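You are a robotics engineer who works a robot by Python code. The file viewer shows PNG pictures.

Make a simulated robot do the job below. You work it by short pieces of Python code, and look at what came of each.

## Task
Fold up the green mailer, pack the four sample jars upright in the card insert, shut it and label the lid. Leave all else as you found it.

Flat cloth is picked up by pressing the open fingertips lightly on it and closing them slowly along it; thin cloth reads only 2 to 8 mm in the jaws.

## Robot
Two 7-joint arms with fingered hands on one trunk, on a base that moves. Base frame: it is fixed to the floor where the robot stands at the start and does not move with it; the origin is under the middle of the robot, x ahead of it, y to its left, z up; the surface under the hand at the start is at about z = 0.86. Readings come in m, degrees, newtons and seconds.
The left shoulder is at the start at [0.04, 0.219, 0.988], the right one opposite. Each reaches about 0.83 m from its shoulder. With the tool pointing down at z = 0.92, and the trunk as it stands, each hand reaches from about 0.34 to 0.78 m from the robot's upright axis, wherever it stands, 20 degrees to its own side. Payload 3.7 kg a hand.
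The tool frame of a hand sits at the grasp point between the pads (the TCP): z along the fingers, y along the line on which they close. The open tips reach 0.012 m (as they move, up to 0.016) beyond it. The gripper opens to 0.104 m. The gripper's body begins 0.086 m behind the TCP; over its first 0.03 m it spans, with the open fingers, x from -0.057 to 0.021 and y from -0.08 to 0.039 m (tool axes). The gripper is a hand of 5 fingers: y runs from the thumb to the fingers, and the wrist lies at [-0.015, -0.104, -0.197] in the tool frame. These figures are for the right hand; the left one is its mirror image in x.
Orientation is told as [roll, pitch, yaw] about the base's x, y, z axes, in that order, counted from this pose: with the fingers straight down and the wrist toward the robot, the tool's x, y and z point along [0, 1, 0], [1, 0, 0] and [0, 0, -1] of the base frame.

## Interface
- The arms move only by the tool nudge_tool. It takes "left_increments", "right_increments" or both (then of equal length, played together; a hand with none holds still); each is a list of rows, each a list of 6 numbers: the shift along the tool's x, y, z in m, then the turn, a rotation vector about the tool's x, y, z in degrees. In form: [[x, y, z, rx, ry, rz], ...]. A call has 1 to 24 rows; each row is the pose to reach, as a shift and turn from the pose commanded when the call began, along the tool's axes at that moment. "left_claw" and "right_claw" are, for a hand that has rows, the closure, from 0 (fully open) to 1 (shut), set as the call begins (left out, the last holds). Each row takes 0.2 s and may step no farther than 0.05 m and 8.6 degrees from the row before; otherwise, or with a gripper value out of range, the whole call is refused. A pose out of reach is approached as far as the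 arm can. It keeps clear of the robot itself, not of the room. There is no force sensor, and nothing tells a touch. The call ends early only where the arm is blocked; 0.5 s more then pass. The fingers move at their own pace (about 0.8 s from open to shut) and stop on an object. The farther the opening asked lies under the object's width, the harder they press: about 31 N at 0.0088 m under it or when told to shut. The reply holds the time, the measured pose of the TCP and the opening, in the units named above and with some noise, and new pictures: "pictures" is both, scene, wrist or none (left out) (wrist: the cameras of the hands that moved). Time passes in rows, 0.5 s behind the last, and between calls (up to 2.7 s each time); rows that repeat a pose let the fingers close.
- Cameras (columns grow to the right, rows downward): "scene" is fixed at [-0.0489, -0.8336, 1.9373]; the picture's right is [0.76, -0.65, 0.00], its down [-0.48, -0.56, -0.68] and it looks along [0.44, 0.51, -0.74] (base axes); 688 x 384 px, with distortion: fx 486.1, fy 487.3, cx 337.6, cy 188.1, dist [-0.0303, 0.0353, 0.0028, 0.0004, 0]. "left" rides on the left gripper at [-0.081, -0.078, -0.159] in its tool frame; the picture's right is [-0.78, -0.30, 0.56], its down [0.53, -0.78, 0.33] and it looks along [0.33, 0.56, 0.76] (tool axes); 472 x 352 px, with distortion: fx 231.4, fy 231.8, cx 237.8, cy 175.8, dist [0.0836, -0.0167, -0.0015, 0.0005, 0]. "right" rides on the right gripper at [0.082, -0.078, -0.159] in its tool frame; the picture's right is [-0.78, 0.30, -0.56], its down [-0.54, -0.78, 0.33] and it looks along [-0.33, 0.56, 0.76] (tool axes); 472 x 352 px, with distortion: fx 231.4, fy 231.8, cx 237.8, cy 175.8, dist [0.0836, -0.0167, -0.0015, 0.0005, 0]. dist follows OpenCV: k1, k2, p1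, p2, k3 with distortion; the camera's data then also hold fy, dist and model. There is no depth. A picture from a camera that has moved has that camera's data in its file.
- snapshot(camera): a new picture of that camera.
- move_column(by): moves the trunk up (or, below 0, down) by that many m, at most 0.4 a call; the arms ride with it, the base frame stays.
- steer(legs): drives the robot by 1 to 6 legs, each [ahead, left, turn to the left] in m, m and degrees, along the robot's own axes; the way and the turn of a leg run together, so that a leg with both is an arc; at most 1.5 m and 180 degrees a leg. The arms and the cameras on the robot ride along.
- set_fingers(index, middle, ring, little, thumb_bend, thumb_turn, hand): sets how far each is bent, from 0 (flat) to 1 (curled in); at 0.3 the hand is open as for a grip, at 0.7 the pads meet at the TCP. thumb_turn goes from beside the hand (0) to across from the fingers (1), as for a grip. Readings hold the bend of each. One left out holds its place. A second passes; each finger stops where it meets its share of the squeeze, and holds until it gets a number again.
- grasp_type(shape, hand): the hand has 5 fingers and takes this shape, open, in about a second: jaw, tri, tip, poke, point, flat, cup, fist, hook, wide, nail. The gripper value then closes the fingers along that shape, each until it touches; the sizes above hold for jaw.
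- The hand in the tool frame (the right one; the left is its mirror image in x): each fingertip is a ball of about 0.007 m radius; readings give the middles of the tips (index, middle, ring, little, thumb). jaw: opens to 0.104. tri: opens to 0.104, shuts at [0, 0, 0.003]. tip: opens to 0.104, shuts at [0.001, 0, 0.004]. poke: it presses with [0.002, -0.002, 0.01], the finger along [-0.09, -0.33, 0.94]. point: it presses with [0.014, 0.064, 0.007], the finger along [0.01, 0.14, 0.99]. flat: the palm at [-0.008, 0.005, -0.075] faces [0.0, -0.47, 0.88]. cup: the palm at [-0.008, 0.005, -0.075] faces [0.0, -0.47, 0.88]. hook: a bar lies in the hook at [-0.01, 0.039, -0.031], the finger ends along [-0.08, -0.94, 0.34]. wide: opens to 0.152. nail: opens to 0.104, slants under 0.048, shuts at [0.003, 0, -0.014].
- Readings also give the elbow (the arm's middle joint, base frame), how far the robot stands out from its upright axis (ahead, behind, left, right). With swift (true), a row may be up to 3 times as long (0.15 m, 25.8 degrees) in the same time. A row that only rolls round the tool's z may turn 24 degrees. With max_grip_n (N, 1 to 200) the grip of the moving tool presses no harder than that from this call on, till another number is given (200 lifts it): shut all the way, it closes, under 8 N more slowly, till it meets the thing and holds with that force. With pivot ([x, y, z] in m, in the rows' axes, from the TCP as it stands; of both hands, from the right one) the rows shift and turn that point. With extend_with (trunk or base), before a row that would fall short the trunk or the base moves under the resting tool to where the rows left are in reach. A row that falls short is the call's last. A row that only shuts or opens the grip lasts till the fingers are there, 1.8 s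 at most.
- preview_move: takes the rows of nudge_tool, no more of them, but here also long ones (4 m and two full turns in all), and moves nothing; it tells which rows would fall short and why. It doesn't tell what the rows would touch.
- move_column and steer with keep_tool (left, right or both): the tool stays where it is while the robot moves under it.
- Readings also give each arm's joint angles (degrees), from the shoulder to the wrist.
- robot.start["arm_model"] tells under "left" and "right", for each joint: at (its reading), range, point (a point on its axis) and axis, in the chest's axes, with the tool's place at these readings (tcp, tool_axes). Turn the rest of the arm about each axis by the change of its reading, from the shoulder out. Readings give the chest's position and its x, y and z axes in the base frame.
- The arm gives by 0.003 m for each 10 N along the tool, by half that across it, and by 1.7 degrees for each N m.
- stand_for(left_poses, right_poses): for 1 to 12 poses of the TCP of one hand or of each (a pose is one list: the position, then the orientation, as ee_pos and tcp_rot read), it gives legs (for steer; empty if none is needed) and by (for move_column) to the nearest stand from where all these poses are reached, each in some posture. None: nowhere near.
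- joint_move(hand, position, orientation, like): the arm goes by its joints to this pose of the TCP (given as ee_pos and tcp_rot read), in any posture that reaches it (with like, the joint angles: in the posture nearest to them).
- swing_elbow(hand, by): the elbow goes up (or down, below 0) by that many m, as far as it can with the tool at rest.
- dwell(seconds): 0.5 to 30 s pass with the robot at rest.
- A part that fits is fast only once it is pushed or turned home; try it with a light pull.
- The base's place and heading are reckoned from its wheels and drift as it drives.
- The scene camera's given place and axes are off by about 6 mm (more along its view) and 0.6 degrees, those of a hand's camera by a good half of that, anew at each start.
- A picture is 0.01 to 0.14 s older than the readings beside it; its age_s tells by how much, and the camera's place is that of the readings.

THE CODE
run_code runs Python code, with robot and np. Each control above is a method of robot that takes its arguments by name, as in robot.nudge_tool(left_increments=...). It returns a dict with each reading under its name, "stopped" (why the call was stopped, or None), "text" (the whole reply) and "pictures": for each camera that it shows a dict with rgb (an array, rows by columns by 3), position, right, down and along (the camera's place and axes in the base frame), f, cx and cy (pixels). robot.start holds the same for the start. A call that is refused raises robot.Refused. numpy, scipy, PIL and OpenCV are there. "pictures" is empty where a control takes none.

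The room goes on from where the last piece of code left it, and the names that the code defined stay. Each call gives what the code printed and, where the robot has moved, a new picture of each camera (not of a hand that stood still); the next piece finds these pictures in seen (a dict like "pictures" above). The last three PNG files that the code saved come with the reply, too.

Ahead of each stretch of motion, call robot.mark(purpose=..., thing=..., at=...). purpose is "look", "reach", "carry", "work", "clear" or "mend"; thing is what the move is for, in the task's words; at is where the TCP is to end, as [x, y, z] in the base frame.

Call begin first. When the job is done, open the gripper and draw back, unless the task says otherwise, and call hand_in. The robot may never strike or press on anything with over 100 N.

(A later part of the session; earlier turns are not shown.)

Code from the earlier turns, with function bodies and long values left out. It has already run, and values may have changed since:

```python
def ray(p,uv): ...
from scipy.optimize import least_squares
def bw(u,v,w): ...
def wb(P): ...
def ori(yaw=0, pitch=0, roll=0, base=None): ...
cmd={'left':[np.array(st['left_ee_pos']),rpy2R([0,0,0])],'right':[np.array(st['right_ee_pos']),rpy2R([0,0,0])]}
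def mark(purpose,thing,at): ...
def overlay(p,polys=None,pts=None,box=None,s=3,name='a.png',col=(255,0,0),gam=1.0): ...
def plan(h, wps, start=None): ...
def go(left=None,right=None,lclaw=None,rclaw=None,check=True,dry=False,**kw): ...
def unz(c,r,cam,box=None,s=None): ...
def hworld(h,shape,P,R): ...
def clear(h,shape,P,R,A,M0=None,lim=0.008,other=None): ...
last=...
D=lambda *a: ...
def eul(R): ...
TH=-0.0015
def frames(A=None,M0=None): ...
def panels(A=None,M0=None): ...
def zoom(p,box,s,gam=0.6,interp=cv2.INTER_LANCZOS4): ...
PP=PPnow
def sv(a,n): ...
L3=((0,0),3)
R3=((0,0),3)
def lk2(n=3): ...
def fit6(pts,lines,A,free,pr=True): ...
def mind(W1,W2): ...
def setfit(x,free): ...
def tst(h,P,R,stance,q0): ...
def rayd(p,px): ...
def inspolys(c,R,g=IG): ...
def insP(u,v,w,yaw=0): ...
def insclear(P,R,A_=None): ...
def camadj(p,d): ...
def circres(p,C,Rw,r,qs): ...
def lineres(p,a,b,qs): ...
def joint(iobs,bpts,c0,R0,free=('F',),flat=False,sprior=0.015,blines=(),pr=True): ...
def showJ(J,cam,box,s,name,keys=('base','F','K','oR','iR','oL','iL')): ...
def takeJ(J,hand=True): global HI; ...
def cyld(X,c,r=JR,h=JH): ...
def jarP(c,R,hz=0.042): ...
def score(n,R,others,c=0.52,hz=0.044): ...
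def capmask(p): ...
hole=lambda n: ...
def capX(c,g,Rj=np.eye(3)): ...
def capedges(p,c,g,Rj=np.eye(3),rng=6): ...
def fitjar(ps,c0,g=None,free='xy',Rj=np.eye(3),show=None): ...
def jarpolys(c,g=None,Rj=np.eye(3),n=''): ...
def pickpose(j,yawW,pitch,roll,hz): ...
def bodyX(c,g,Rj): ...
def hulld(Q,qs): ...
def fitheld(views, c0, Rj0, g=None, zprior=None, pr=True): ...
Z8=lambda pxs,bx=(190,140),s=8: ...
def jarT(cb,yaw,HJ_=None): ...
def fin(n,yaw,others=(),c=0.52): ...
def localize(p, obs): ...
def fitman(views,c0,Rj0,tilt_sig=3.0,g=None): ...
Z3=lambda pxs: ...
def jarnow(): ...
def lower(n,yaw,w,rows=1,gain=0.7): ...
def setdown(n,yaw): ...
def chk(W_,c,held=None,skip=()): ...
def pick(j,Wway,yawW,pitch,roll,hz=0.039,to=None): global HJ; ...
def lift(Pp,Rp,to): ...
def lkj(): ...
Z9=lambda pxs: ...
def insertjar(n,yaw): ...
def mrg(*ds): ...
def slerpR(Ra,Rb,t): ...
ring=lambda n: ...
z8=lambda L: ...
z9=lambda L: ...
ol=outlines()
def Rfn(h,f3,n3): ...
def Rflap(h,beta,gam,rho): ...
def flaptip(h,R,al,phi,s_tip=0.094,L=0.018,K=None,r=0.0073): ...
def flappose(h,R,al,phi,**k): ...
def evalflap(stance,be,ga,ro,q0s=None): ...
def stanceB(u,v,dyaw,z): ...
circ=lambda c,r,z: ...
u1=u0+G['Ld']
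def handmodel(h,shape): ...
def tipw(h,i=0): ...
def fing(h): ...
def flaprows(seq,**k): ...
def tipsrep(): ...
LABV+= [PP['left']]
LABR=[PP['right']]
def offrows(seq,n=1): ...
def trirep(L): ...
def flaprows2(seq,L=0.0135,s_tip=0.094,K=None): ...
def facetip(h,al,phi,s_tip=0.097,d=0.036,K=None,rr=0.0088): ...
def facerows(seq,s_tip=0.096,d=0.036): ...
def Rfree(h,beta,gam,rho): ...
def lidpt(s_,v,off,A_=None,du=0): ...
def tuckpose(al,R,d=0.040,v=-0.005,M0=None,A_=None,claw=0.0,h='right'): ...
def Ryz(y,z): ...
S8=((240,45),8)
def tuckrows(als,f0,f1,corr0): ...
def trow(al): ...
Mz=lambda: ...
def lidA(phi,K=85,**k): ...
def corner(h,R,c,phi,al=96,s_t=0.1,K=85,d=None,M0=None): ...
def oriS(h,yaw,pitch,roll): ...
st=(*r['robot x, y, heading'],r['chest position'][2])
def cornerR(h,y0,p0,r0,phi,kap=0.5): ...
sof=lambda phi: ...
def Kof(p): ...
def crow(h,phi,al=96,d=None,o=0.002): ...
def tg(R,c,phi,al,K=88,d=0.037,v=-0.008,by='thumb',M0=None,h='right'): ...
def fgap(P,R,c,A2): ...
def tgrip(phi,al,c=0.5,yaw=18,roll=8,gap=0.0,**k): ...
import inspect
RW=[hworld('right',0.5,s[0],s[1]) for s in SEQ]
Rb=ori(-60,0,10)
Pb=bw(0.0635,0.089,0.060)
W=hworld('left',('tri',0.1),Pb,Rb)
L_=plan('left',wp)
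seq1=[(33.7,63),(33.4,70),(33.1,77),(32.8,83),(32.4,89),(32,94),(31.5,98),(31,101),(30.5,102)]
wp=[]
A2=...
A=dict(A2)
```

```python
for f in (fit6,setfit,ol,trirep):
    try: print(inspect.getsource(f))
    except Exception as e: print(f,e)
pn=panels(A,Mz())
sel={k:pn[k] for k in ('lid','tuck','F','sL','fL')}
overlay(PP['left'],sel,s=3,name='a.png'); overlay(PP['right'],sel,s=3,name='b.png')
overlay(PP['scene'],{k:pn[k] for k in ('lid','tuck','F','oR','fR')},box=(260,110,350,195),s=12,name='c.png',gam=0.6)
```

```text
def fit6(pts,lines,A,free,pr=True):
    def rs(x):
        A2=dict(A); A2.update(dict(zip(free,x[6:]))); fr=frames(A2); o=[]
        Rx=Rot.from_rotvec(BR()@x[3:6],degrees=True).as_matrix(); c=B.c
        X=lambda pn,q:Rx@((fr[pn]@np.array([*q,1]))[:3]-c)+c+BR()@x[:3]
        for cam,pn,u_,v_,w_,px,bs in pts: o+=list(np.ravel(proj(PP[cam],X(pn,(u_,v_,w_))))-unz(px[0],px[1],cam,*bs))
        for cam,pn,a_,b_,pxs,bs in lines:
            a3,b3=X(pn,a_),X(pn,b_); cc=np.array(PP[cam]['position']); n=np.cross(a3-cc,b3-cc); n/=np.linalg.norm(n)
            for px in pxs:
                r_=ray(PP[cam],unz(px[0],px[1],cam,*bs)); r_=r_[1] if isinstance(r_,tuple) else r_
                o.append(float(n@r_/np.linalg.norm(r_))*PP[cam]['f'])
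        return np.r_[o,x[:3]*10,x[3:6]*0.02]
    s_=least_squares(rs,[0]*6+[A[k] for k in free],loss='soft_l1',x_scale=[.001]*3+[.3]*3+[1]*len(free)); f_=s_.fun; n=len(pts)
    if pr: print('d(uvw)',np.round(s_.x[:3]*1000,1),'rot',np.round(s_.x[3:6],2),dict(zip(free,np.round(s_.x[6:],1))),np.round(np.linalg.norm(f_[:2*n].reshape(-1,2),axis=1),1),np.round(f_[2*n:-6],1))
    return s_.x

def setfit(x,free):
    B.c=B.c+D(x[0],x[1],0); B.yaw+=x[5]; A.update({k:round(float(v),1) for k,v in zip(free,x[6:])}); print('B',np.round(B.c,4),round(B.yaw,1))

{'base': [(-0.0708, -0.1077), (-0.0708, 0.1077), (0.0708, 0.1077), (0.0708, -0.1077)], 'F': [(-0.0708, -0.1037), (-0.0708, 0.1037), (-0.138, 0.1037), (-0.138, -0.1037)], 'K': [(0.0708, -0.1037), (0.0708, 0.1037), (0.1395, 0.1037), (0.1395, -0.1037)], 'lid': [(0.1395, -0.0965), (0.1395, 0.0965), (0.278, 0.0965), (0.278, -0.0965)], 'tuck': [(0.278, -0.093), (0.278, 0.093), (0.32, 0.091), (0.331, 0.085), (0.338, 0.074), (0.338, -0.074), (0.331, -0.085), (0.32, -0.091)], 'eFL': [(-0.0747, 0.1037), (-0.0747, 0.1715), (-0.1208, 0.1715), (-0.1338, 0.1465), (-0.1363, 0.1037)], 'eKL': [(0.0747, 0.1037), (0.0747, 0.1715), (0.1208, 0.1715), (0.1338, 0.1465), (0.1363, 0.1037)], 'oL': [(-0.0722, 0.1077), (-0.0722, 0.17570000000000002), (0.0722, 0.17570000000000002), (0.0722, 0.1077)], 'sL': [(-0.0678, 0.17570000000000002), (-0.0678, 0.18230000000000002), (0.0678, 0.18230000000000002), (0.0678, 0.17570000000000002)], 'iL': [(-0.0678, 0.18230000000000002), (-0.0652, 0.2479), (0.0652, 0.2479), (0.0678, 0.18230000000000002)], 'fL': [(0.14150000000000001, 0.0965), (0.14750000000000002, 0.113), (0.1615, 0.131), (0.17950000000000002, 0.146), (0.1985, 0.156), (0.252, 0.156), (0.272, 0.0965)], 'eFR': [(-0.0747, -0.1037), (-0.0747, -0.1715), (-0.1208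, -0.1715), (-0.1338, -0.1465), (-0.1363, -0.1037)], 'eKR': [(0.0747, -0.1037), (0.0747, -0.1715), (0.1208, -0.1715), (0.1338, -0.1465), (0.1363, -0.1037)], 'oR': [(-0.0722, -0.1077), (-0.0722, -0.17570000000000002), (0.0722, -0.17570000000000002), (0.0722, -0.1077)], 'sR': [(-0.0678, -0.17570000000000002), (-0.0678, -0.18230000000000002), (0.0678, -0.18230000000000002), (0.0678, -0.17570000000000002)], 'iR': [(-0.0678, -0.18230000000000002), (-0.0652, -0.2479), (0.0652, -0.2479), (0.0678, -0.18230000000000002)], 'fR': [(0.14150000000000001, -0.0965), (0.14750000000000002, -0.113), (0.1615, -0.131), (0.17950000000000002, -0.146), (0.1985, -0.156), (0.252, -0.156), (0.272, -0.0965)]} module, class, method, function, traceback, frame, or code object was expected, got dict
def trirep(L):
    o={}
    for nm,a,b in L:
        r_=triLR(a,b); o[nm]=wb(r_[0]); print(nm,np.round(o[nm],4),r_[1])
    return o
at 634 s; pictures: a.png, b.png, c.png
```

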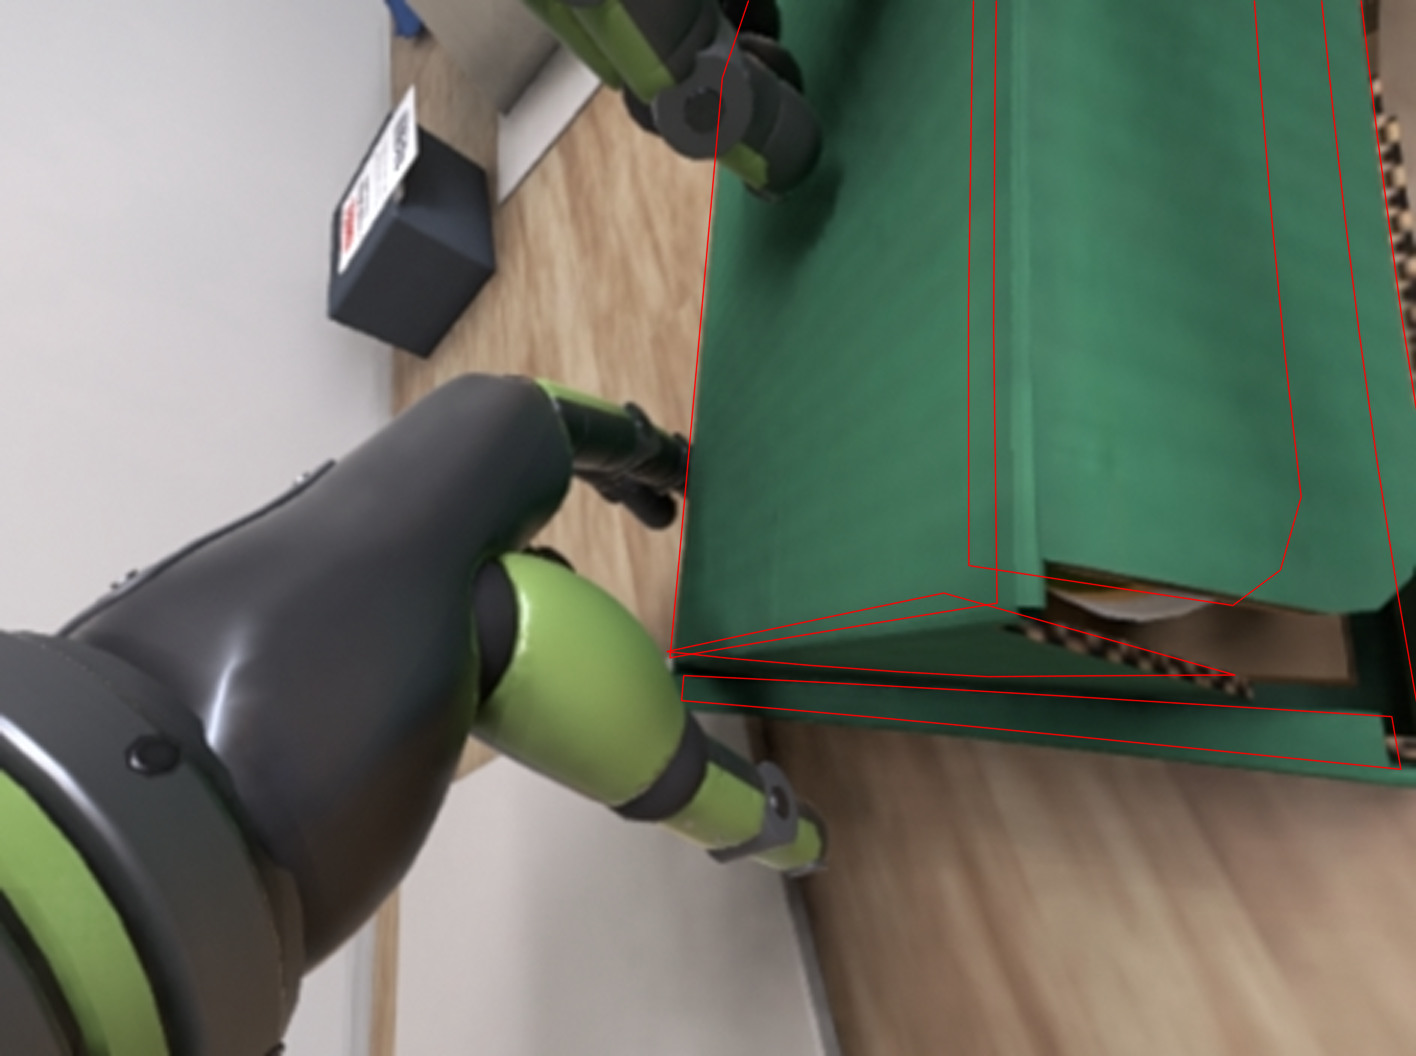

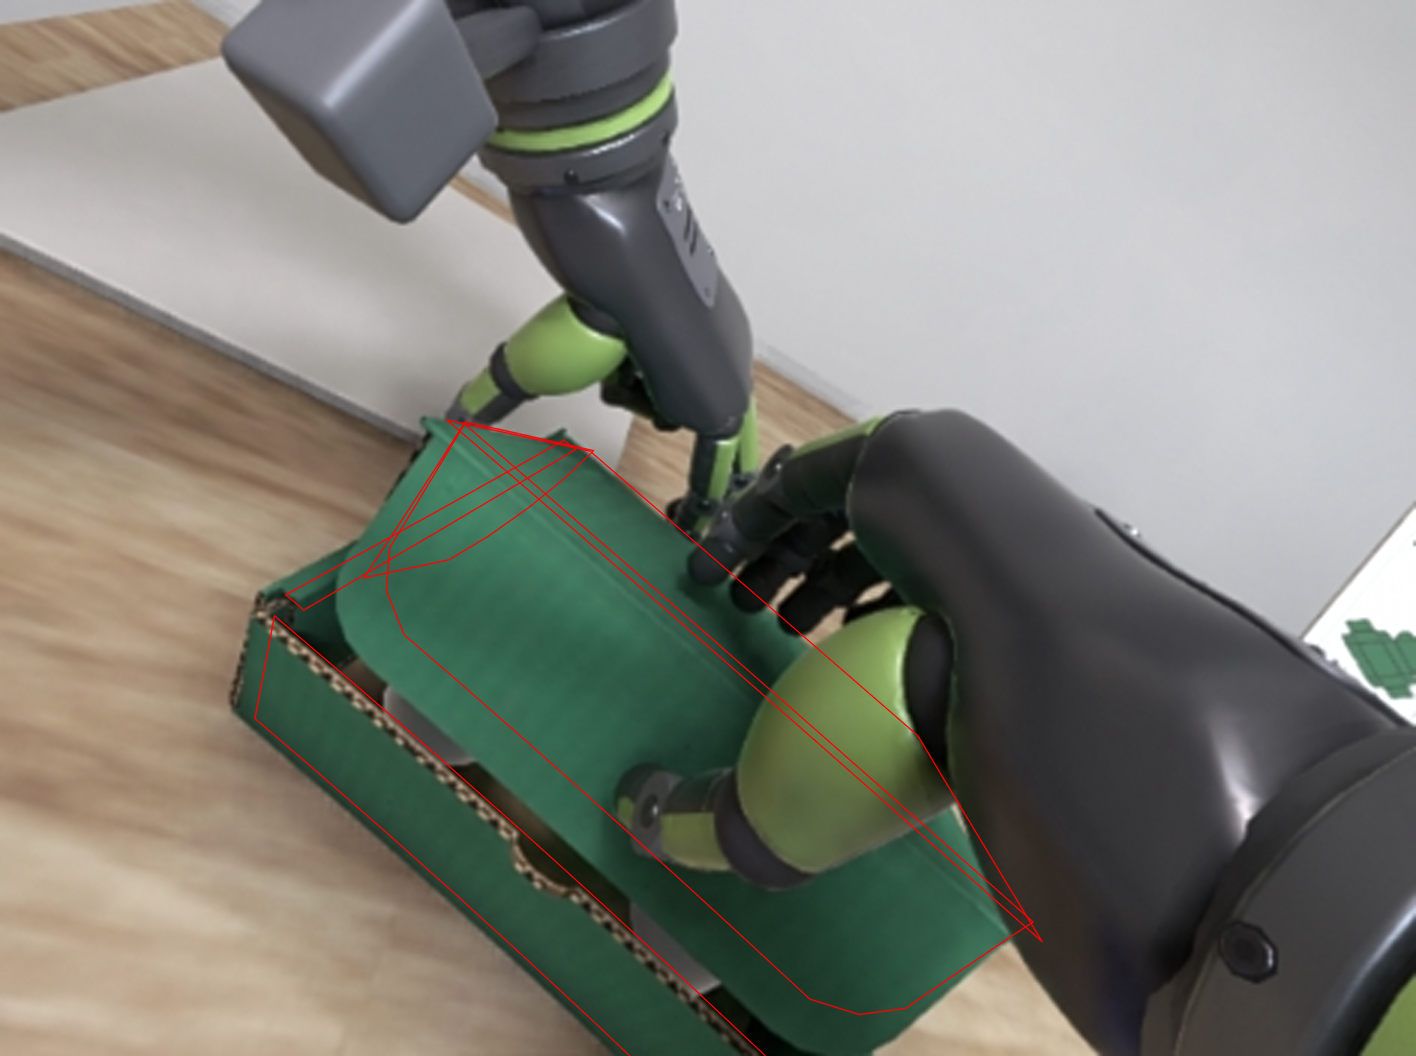

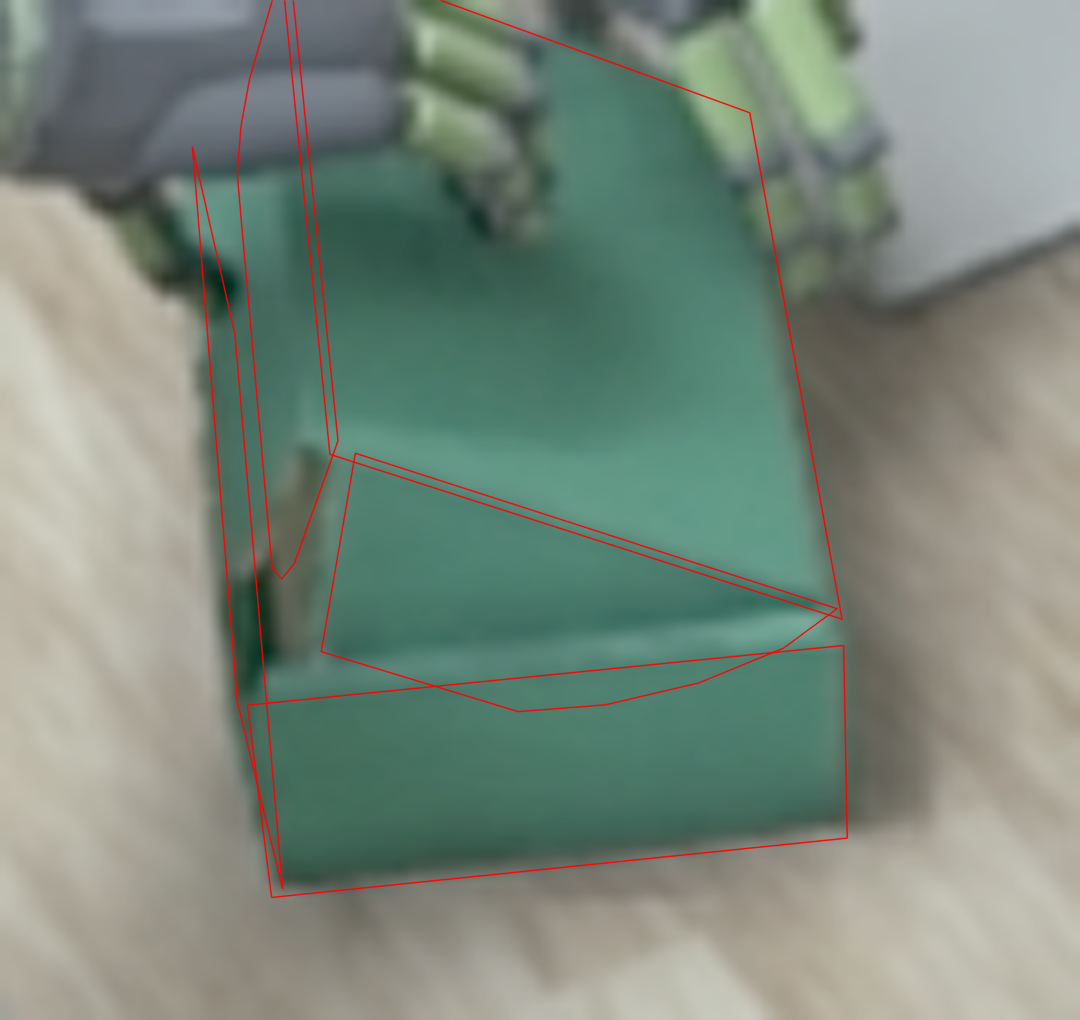

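```python
sv(zoom(PP['left'],(420,0,472,150),8,0.8),'a.png')
sv(zoom(PP['right'],(70,170,290,352),6,0.7),'b.png')
print(L3,R3,S8)
```

```text
((0, 0), 3) ((0, 0), 3) ((240, 45), 8)
at 634 s; pictures: a.png, b.png
```

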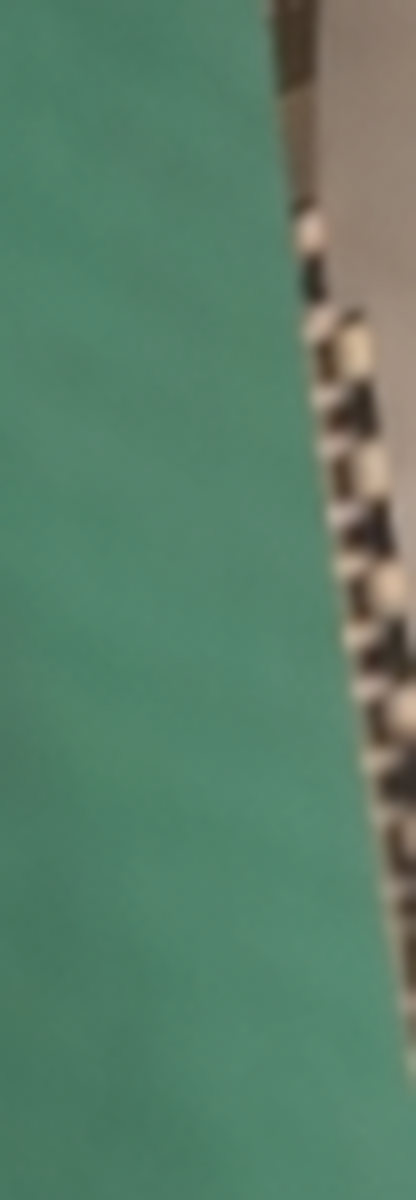

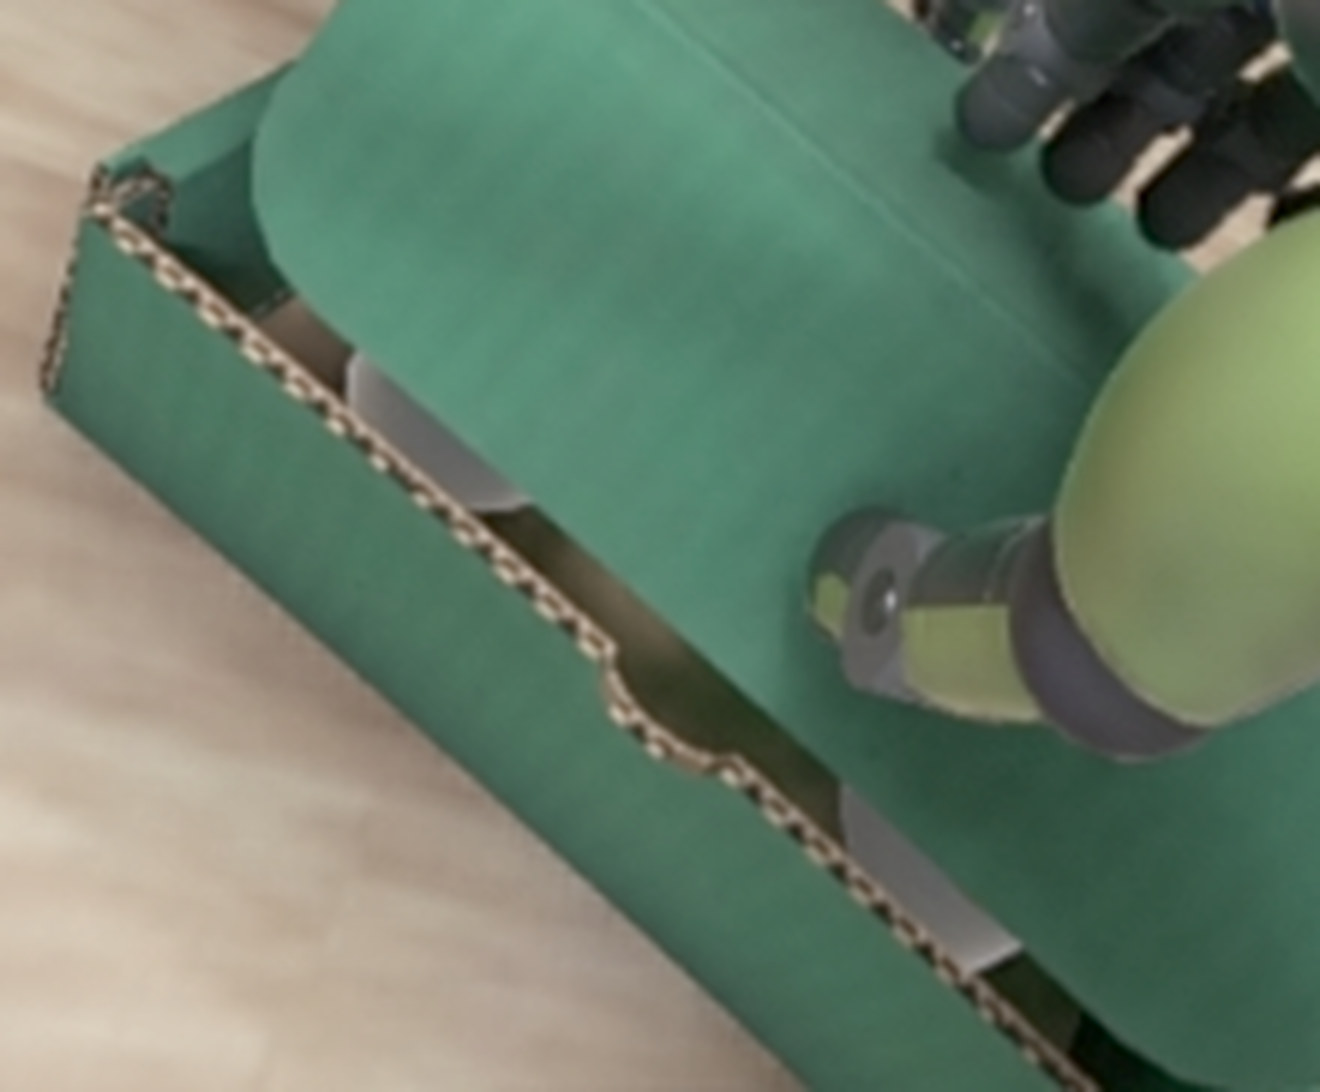

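```python
def rdir(cam,px,bs):
    r_=ray(PP[cam],unz(px[0],px[1],cam,*bs)); r_=r_[1] if isinstance(r_,tuple) else r_
    return np.array(PP[cam]['position']),r_/np.linalg.norm(r_)
def line_uw(obs,slope=None):
    # line: u=u0+k*v, w=w0
    def rs(x):
        o=[]
        k=x[2] if slope is None else slope
        a3=bw(x[0]-0.1*k,-0.1,x[1]); b3=bw(x[0]+0.1*k,0.1,x[1])
        for cam,pxs,bs in obs:
            for px in pxs:
                cc,r_=rdir(cam,px,bs); n=np.cross(a3-cc,b3-cc); n/=np.linalg.norm(n); o.append(n@r_*PP[cam]['f'])
        return np.r_[o,x[2]*5]
    s_=least_squares(rs,[-0.07,0.07,0],x_scale=[.001,.001,.01]); return s_.x.round(4),s_.fun[:-1].round(1)
Lz=((420,0),8); Rz_=((70,170),6)
print('tip',line_uw([('left',[(268,5),(290,200),(318,440),(360,740),(410,1070)],Lz),('right',[(358,352),(533,503),(680,635),(842,780),(1020,942)],Rz_)]))
print('F outer top',line_uw([('left',[(372,330),(392,480),(410,600)],Lz),('right',[(110,238),(330,430),(500,580),(720,785),(900,945),(1030,1068)],Rz_)]))
print('hinge bevel lid edge',line_uw([('left',[(1011,30),(1012,250),(1015,590)],L3),('right',[(500,480),(600,568),(700,657)],R3)]))
print('thumb',wb(tipw('right',4)),'index',wb(tipw('right',0)))
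M=frames(A,Mz())['tuck']; print('model tip outer',wb((M@np.array([u1+0.06,0,TH-0.0029,1]))[:3]),'model hinge',wb((M@np.array([u1,0,TH,1]))[:3]),TH)
```

```text
tip (array([-0.0742,  0.0787, -0.0023]), array([-0.2, -0.1,  0.1,  0. ,  0.1, -0.1,  0. , -0.1,  0. ,  0.2]))
F outer top (array([-0.0772,  0.0639,  0.0037]), array([ 0. ,  0. , -0.1,  0.2, -0. , -0. , -0.5,  0.2,  0.2]))
hinge bevel lid edge (array([-0.0467,  0.135 ,  0.0026]), array([ 0.3, -0.3,  0. ,  0.3,  0. , -0.3]))
thumb [-0.06731368 -0.00577814  0.11126832] index [-0.00745299  0.02005671  0.13176634]
model tip outer [-0.0673274  -0.          0.08424944] model hinge [-0.04553899 -0.          0.14022868] -0.0015
at 634 s; pictures: none, as the robot has not moved
```

```python
def tipuw(phi,al,K=87.5):
    A2=lidA(phi,K,tuck=al); M=frames(A2,Mz())['tuck']; Ml=frames(A2,Mz())['lid']
    return wb((M@np.array([u1+0.06,0,TH-0.0014,1]))[:3])[[0,2]], wb((Ml@np.array([u1,0,TH-0.0014,1]))[:3])[[0,2]]
for phi,al in [(29,95),(28.5,95),(28,94),(29,96),(29.5,96)]:
    print(phi,al,[x.round(4) for x in tipuw(phi,al)],[ (wb(tg(cmd['right'][1],0.5,phi,al,K=87.5,d=d,v=-0.004)[0])-wb(cmd['right'][0])).round(4) for d in (0.028,0.031)])
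for phi,al in [(28,99),(27,102),(24,102),(21,101),(18,99),(15,96),(13,94)]:
    P,R,A2,p,s_=tgrip(phi,al,K=87.5,v=-0.004,d=0.029,gap=0.001)
    print(phi,al,tipuw(phi,al)[0].round(4),wb(P).round(4),round(p,1),round(s_,4),clear('right',0.5,P,R,A2,M0=Mz(),lim=0.005),tst('right',P,R,st,np.array(last['right_joint angles'])))
```

```text
29 95 [array([-0.073 ,  0.0828]), array([-0.0467,  0.1383])] [array([-0.0012, -0.    ,  0.0071]), array([-0.0024, -0.    ,  0.0044])]
28.5 95 [array([-0.0731,  0.0816]), array([-0.0473,  0.1373])] [array([-0.0015, -0.    ,  0.0059]), array([-0.0027, -0.    ,  0.0031])]
28 94 [array([-0.0742,  0.0807]), array([-0.0478,  0.1362])] [array([-0.0023, -0.    ,  0.005 ]), array([-0.0035, -0.    ,  0.0023])]
29 96 [array([-0.0721,  0.0824]), array([-0.0467,  0.1383])] [array([-0.0008,  0.    ,  0.0068]), array([-0.0019,  0.    ,  0.004 ])]
29.5 96 [array([-0.072 ,  0.0837]), array([-0.0461,  0.1394])] [array([-0.0004,  0.    ,  0.008 ]), array([-0.0016,  0.    ,  0.0053])]
28 99 [-0.0693  0.0787] [-0.0355  0.0052  0.1218] 11.5 0.0958 [(0, 'thumb15', 'tuck'), (1, 'index11', 'lid'), (1, 'middle11', 'lid'), (4, 'ring11', 'lid')] 35(e108)
27 102 [-0.0665  0.0752] [-0.035   0.0051  0.1191] 12.6 0.0943 [(0, 'thumb15', 'tuck'), (1, 'index11', 'lid'), (1, 'middle11', 'lid'), (4, 'ring11', 'lid')] 35(e108)
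24 102 [-0.0666  0.0679] [-0.0374  0.0049  0.1133] 15.4 0.0943 [(0, 'thumb15', 'tuck'), (1, 'index11', 'lid'), (1, 'middle11', 'lid'), (4, 'ring11', 'lid')] 32(e111)
21 101 [-0.0673  0.0607] [-0.0399  0.0047  0.1077] 18.4 0.0948 [(0, 'thumb15', 'tuck'), (1, 'index11', 'lid'), (1, 'middle11', 'lid'), (4, 'ring11', 'lid')] 29(e114)
18 99 [-0.0687  0.0537] [-0.0426  0.0044  0.1022] 21.2 0.0958 [(0, 'thumb15', 'tuck'), (1, 'index11', 'lid'), (1, 'middle11', 'lid'), (3, 'ring11', 'lid')] 27(e116)
15 96 [-0.0708  0.0467] [-0.0455  0.0042  0.0966] 24.0 0.0972 [(0, 'thumb15', 'tuck'), (1, 'middle11', 'lid'), (2, 'index11', 'lid'), (2, 'thumb15', 'F'), (3, 'ring11', 'lid')] 25(e118)
13 94 [-0.0719  0.042 ] [-0.0472  0.004   0.0928] 25.7 0.098 [(-3, 'thumb15', 'F'), (0, 'thumb15', 'tuck'), (1, 'middle11', 'lid'), (2, 'index11', 'lid'), (3, 'ring11', 'lid')] 24(e119)
at 634 s; pictures: none, as the robot has not moved
```

```python
OFF=D(0.0035,0,-0.0023)
def tpose(phi,al,gap=0.002,pmin=17.5):
    P,R,A2,p,s_=tgrip(phi,al,K=87.5,v=-0.004,d=0.031,gap=gap)
    p=max(p,pmin); P,R,A2=tg(ori(18,p,8),0.5,phi,al,K=87.5,d=0.031,v=-0.004)
    return P+OFF,R,A2,p
print(eul(cmd['right'][1]))
wp=[]
for phi,al in [(27.6,97),(27,100),(26,102),(25,102.5)]:
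    P,R,A2,p=tpose(phi,al); wp.append((P,R,1)); print(wb(P).round(4),p)
mark('work','tuck flap of the lid (guide it behind the front wall)',wp[-1][0])
go(right=wp); A=dict(A2)
lk2(3)
sv(zoom(PP['left'],(400,0,472,200),6,0.8),'a.png')
sv(zoom(PP['right'],(70,170,290,352),6,0.7),'b.png')
```

```text
[18.  17.9  8. ]
[-0.0351  0.0048  0.1206] 17.5
[-0.0341  0.0048  0.1181] 17.5
[-0.0337  0.0048  0.1151] 17.5
[-0.0341  0.0047  0.1127] 17.765884399414062
right tcp [0.5572 0.0949 0.9759] box [-0.0355  0.0035  0.1148] err mm [-1.4 -1.3  2.1] deg [-0.2  0.5  0.1] gap 0.0519 bend [0.51, 0.5, 0.5, 0.5, 0.5, 1.0] q [ 77  31 -73 113  39 -70  66]
at 635 s; pictures: scene, right, c.png, a.png, b.png
```

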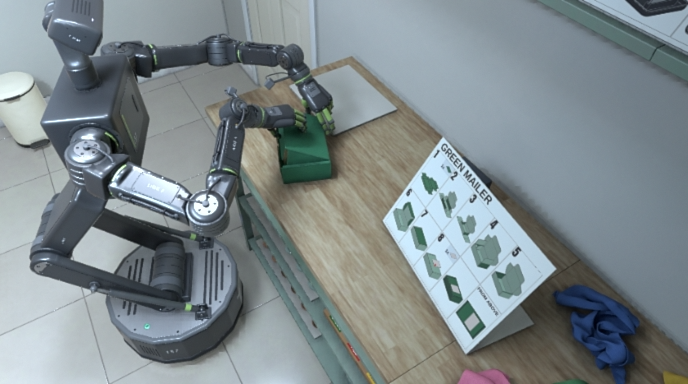

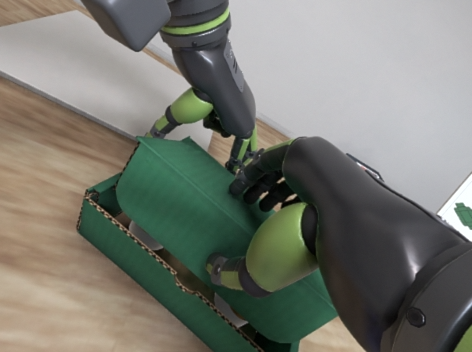

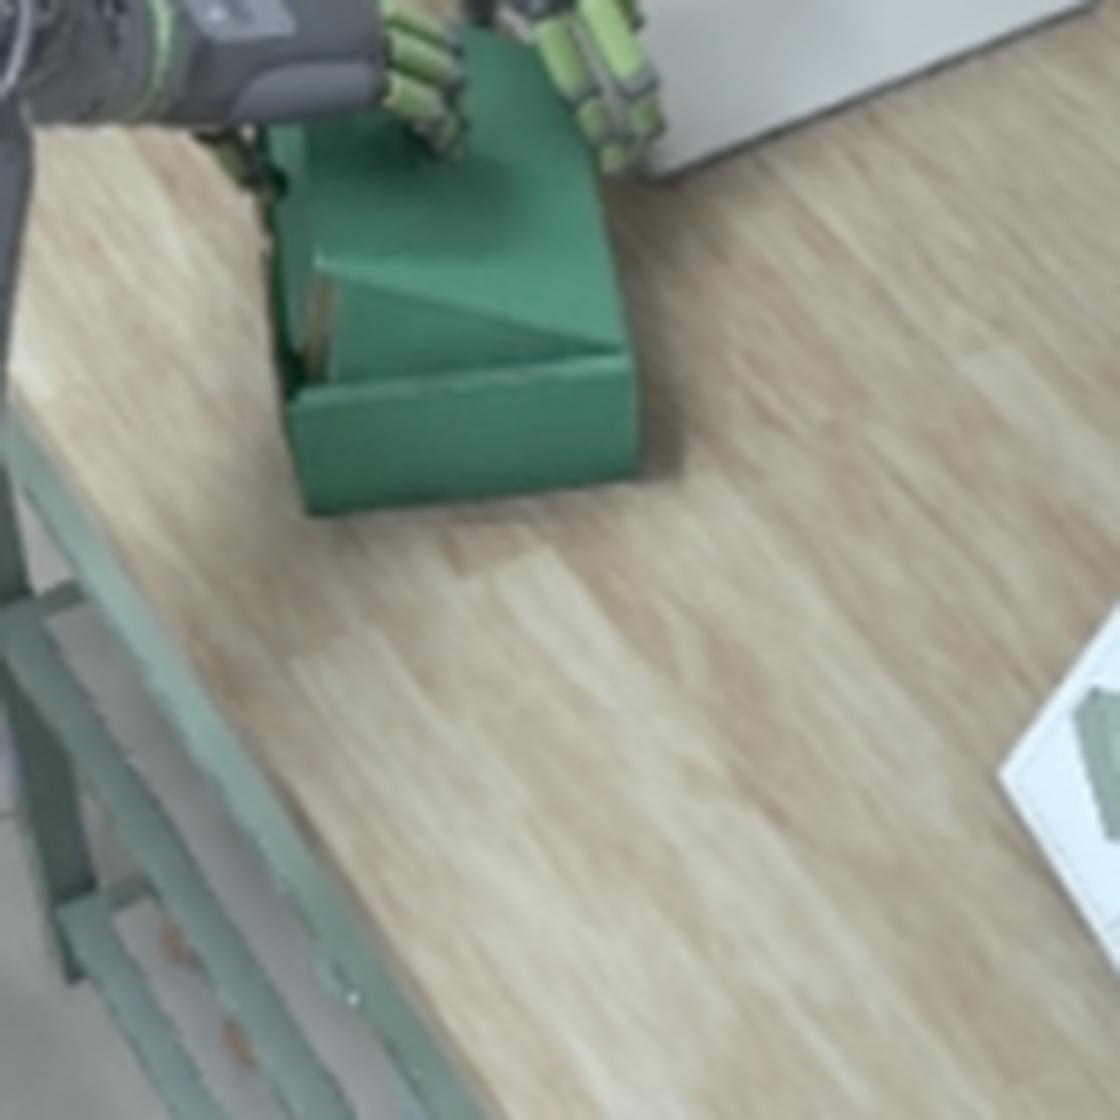

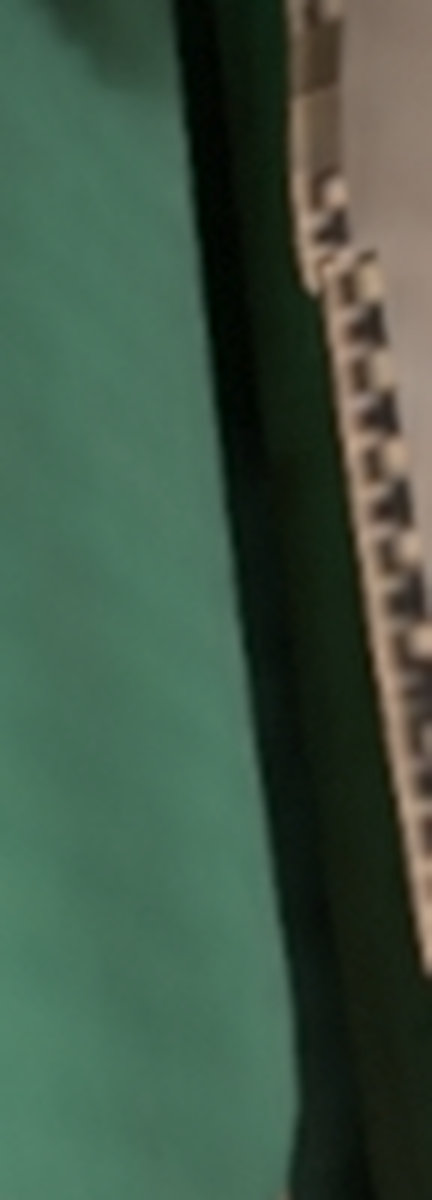

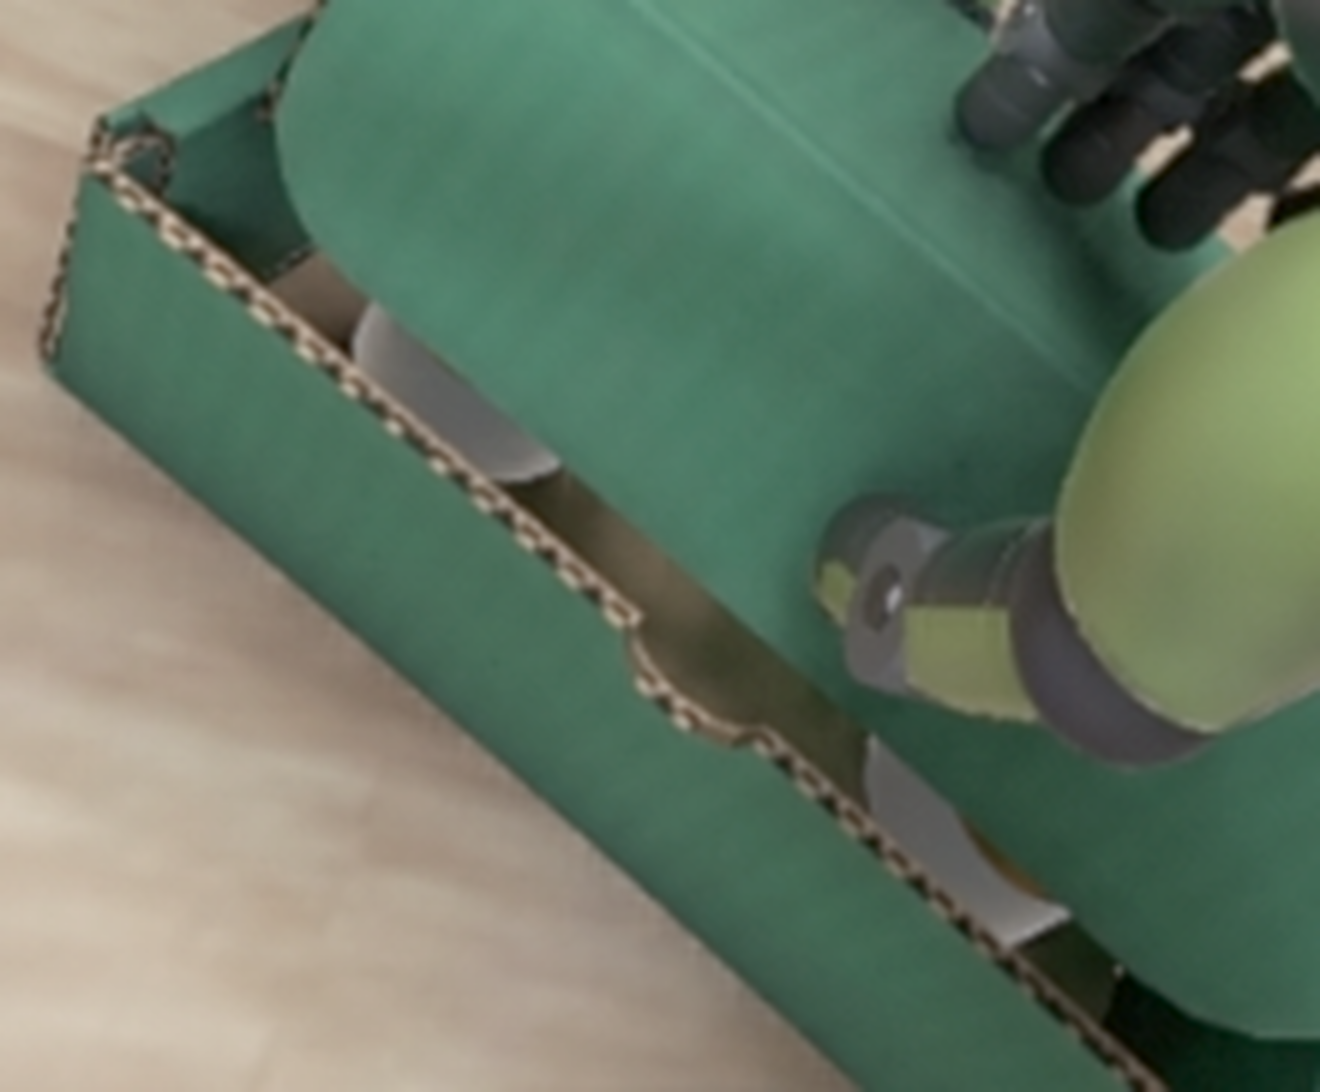

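```python
Lz=((400,0),6)
print('tip',line_uw([('left',[(173,10),(195,250),(228,550),(262,800),(292,1020)],Lz),('right',[(378,302),(562,462),(720,603),(872,735),(1070,912)],Rz_)]))
print('F inner top',line_uw([('left',[(322,320),(345,500),(378,700),(420,940)],Lz),('right',[(170,205),(360,365),(520,503),(640,610),(780,733),(1020,945)],Rz_)]))
print('thumb',wb(tipw('right',4)),'index',wb(tipw('right',0)))
lk2(2)
```

```text
tip (array([-0.0662,  0.0706, -0.0083]), array([-0. ,  0.1,  0.1, -0.1, -0. ,  0.2, -0. , -0.3, -0. ,  0.2]))
F inner top (array([-0.0726,  0.0679, -0.0098]), array([ 0.1,  0.2, -0. , -0.2,  0.2,  0.1, -0. , -0.3, -0.2,  0.2]))
thumb [-0.06526309 -0.00595908  0.10168631] index [-0.00707998  0.01955237  0.12164305]
at 635 s; pictures: a.png, b.png, c.png
```

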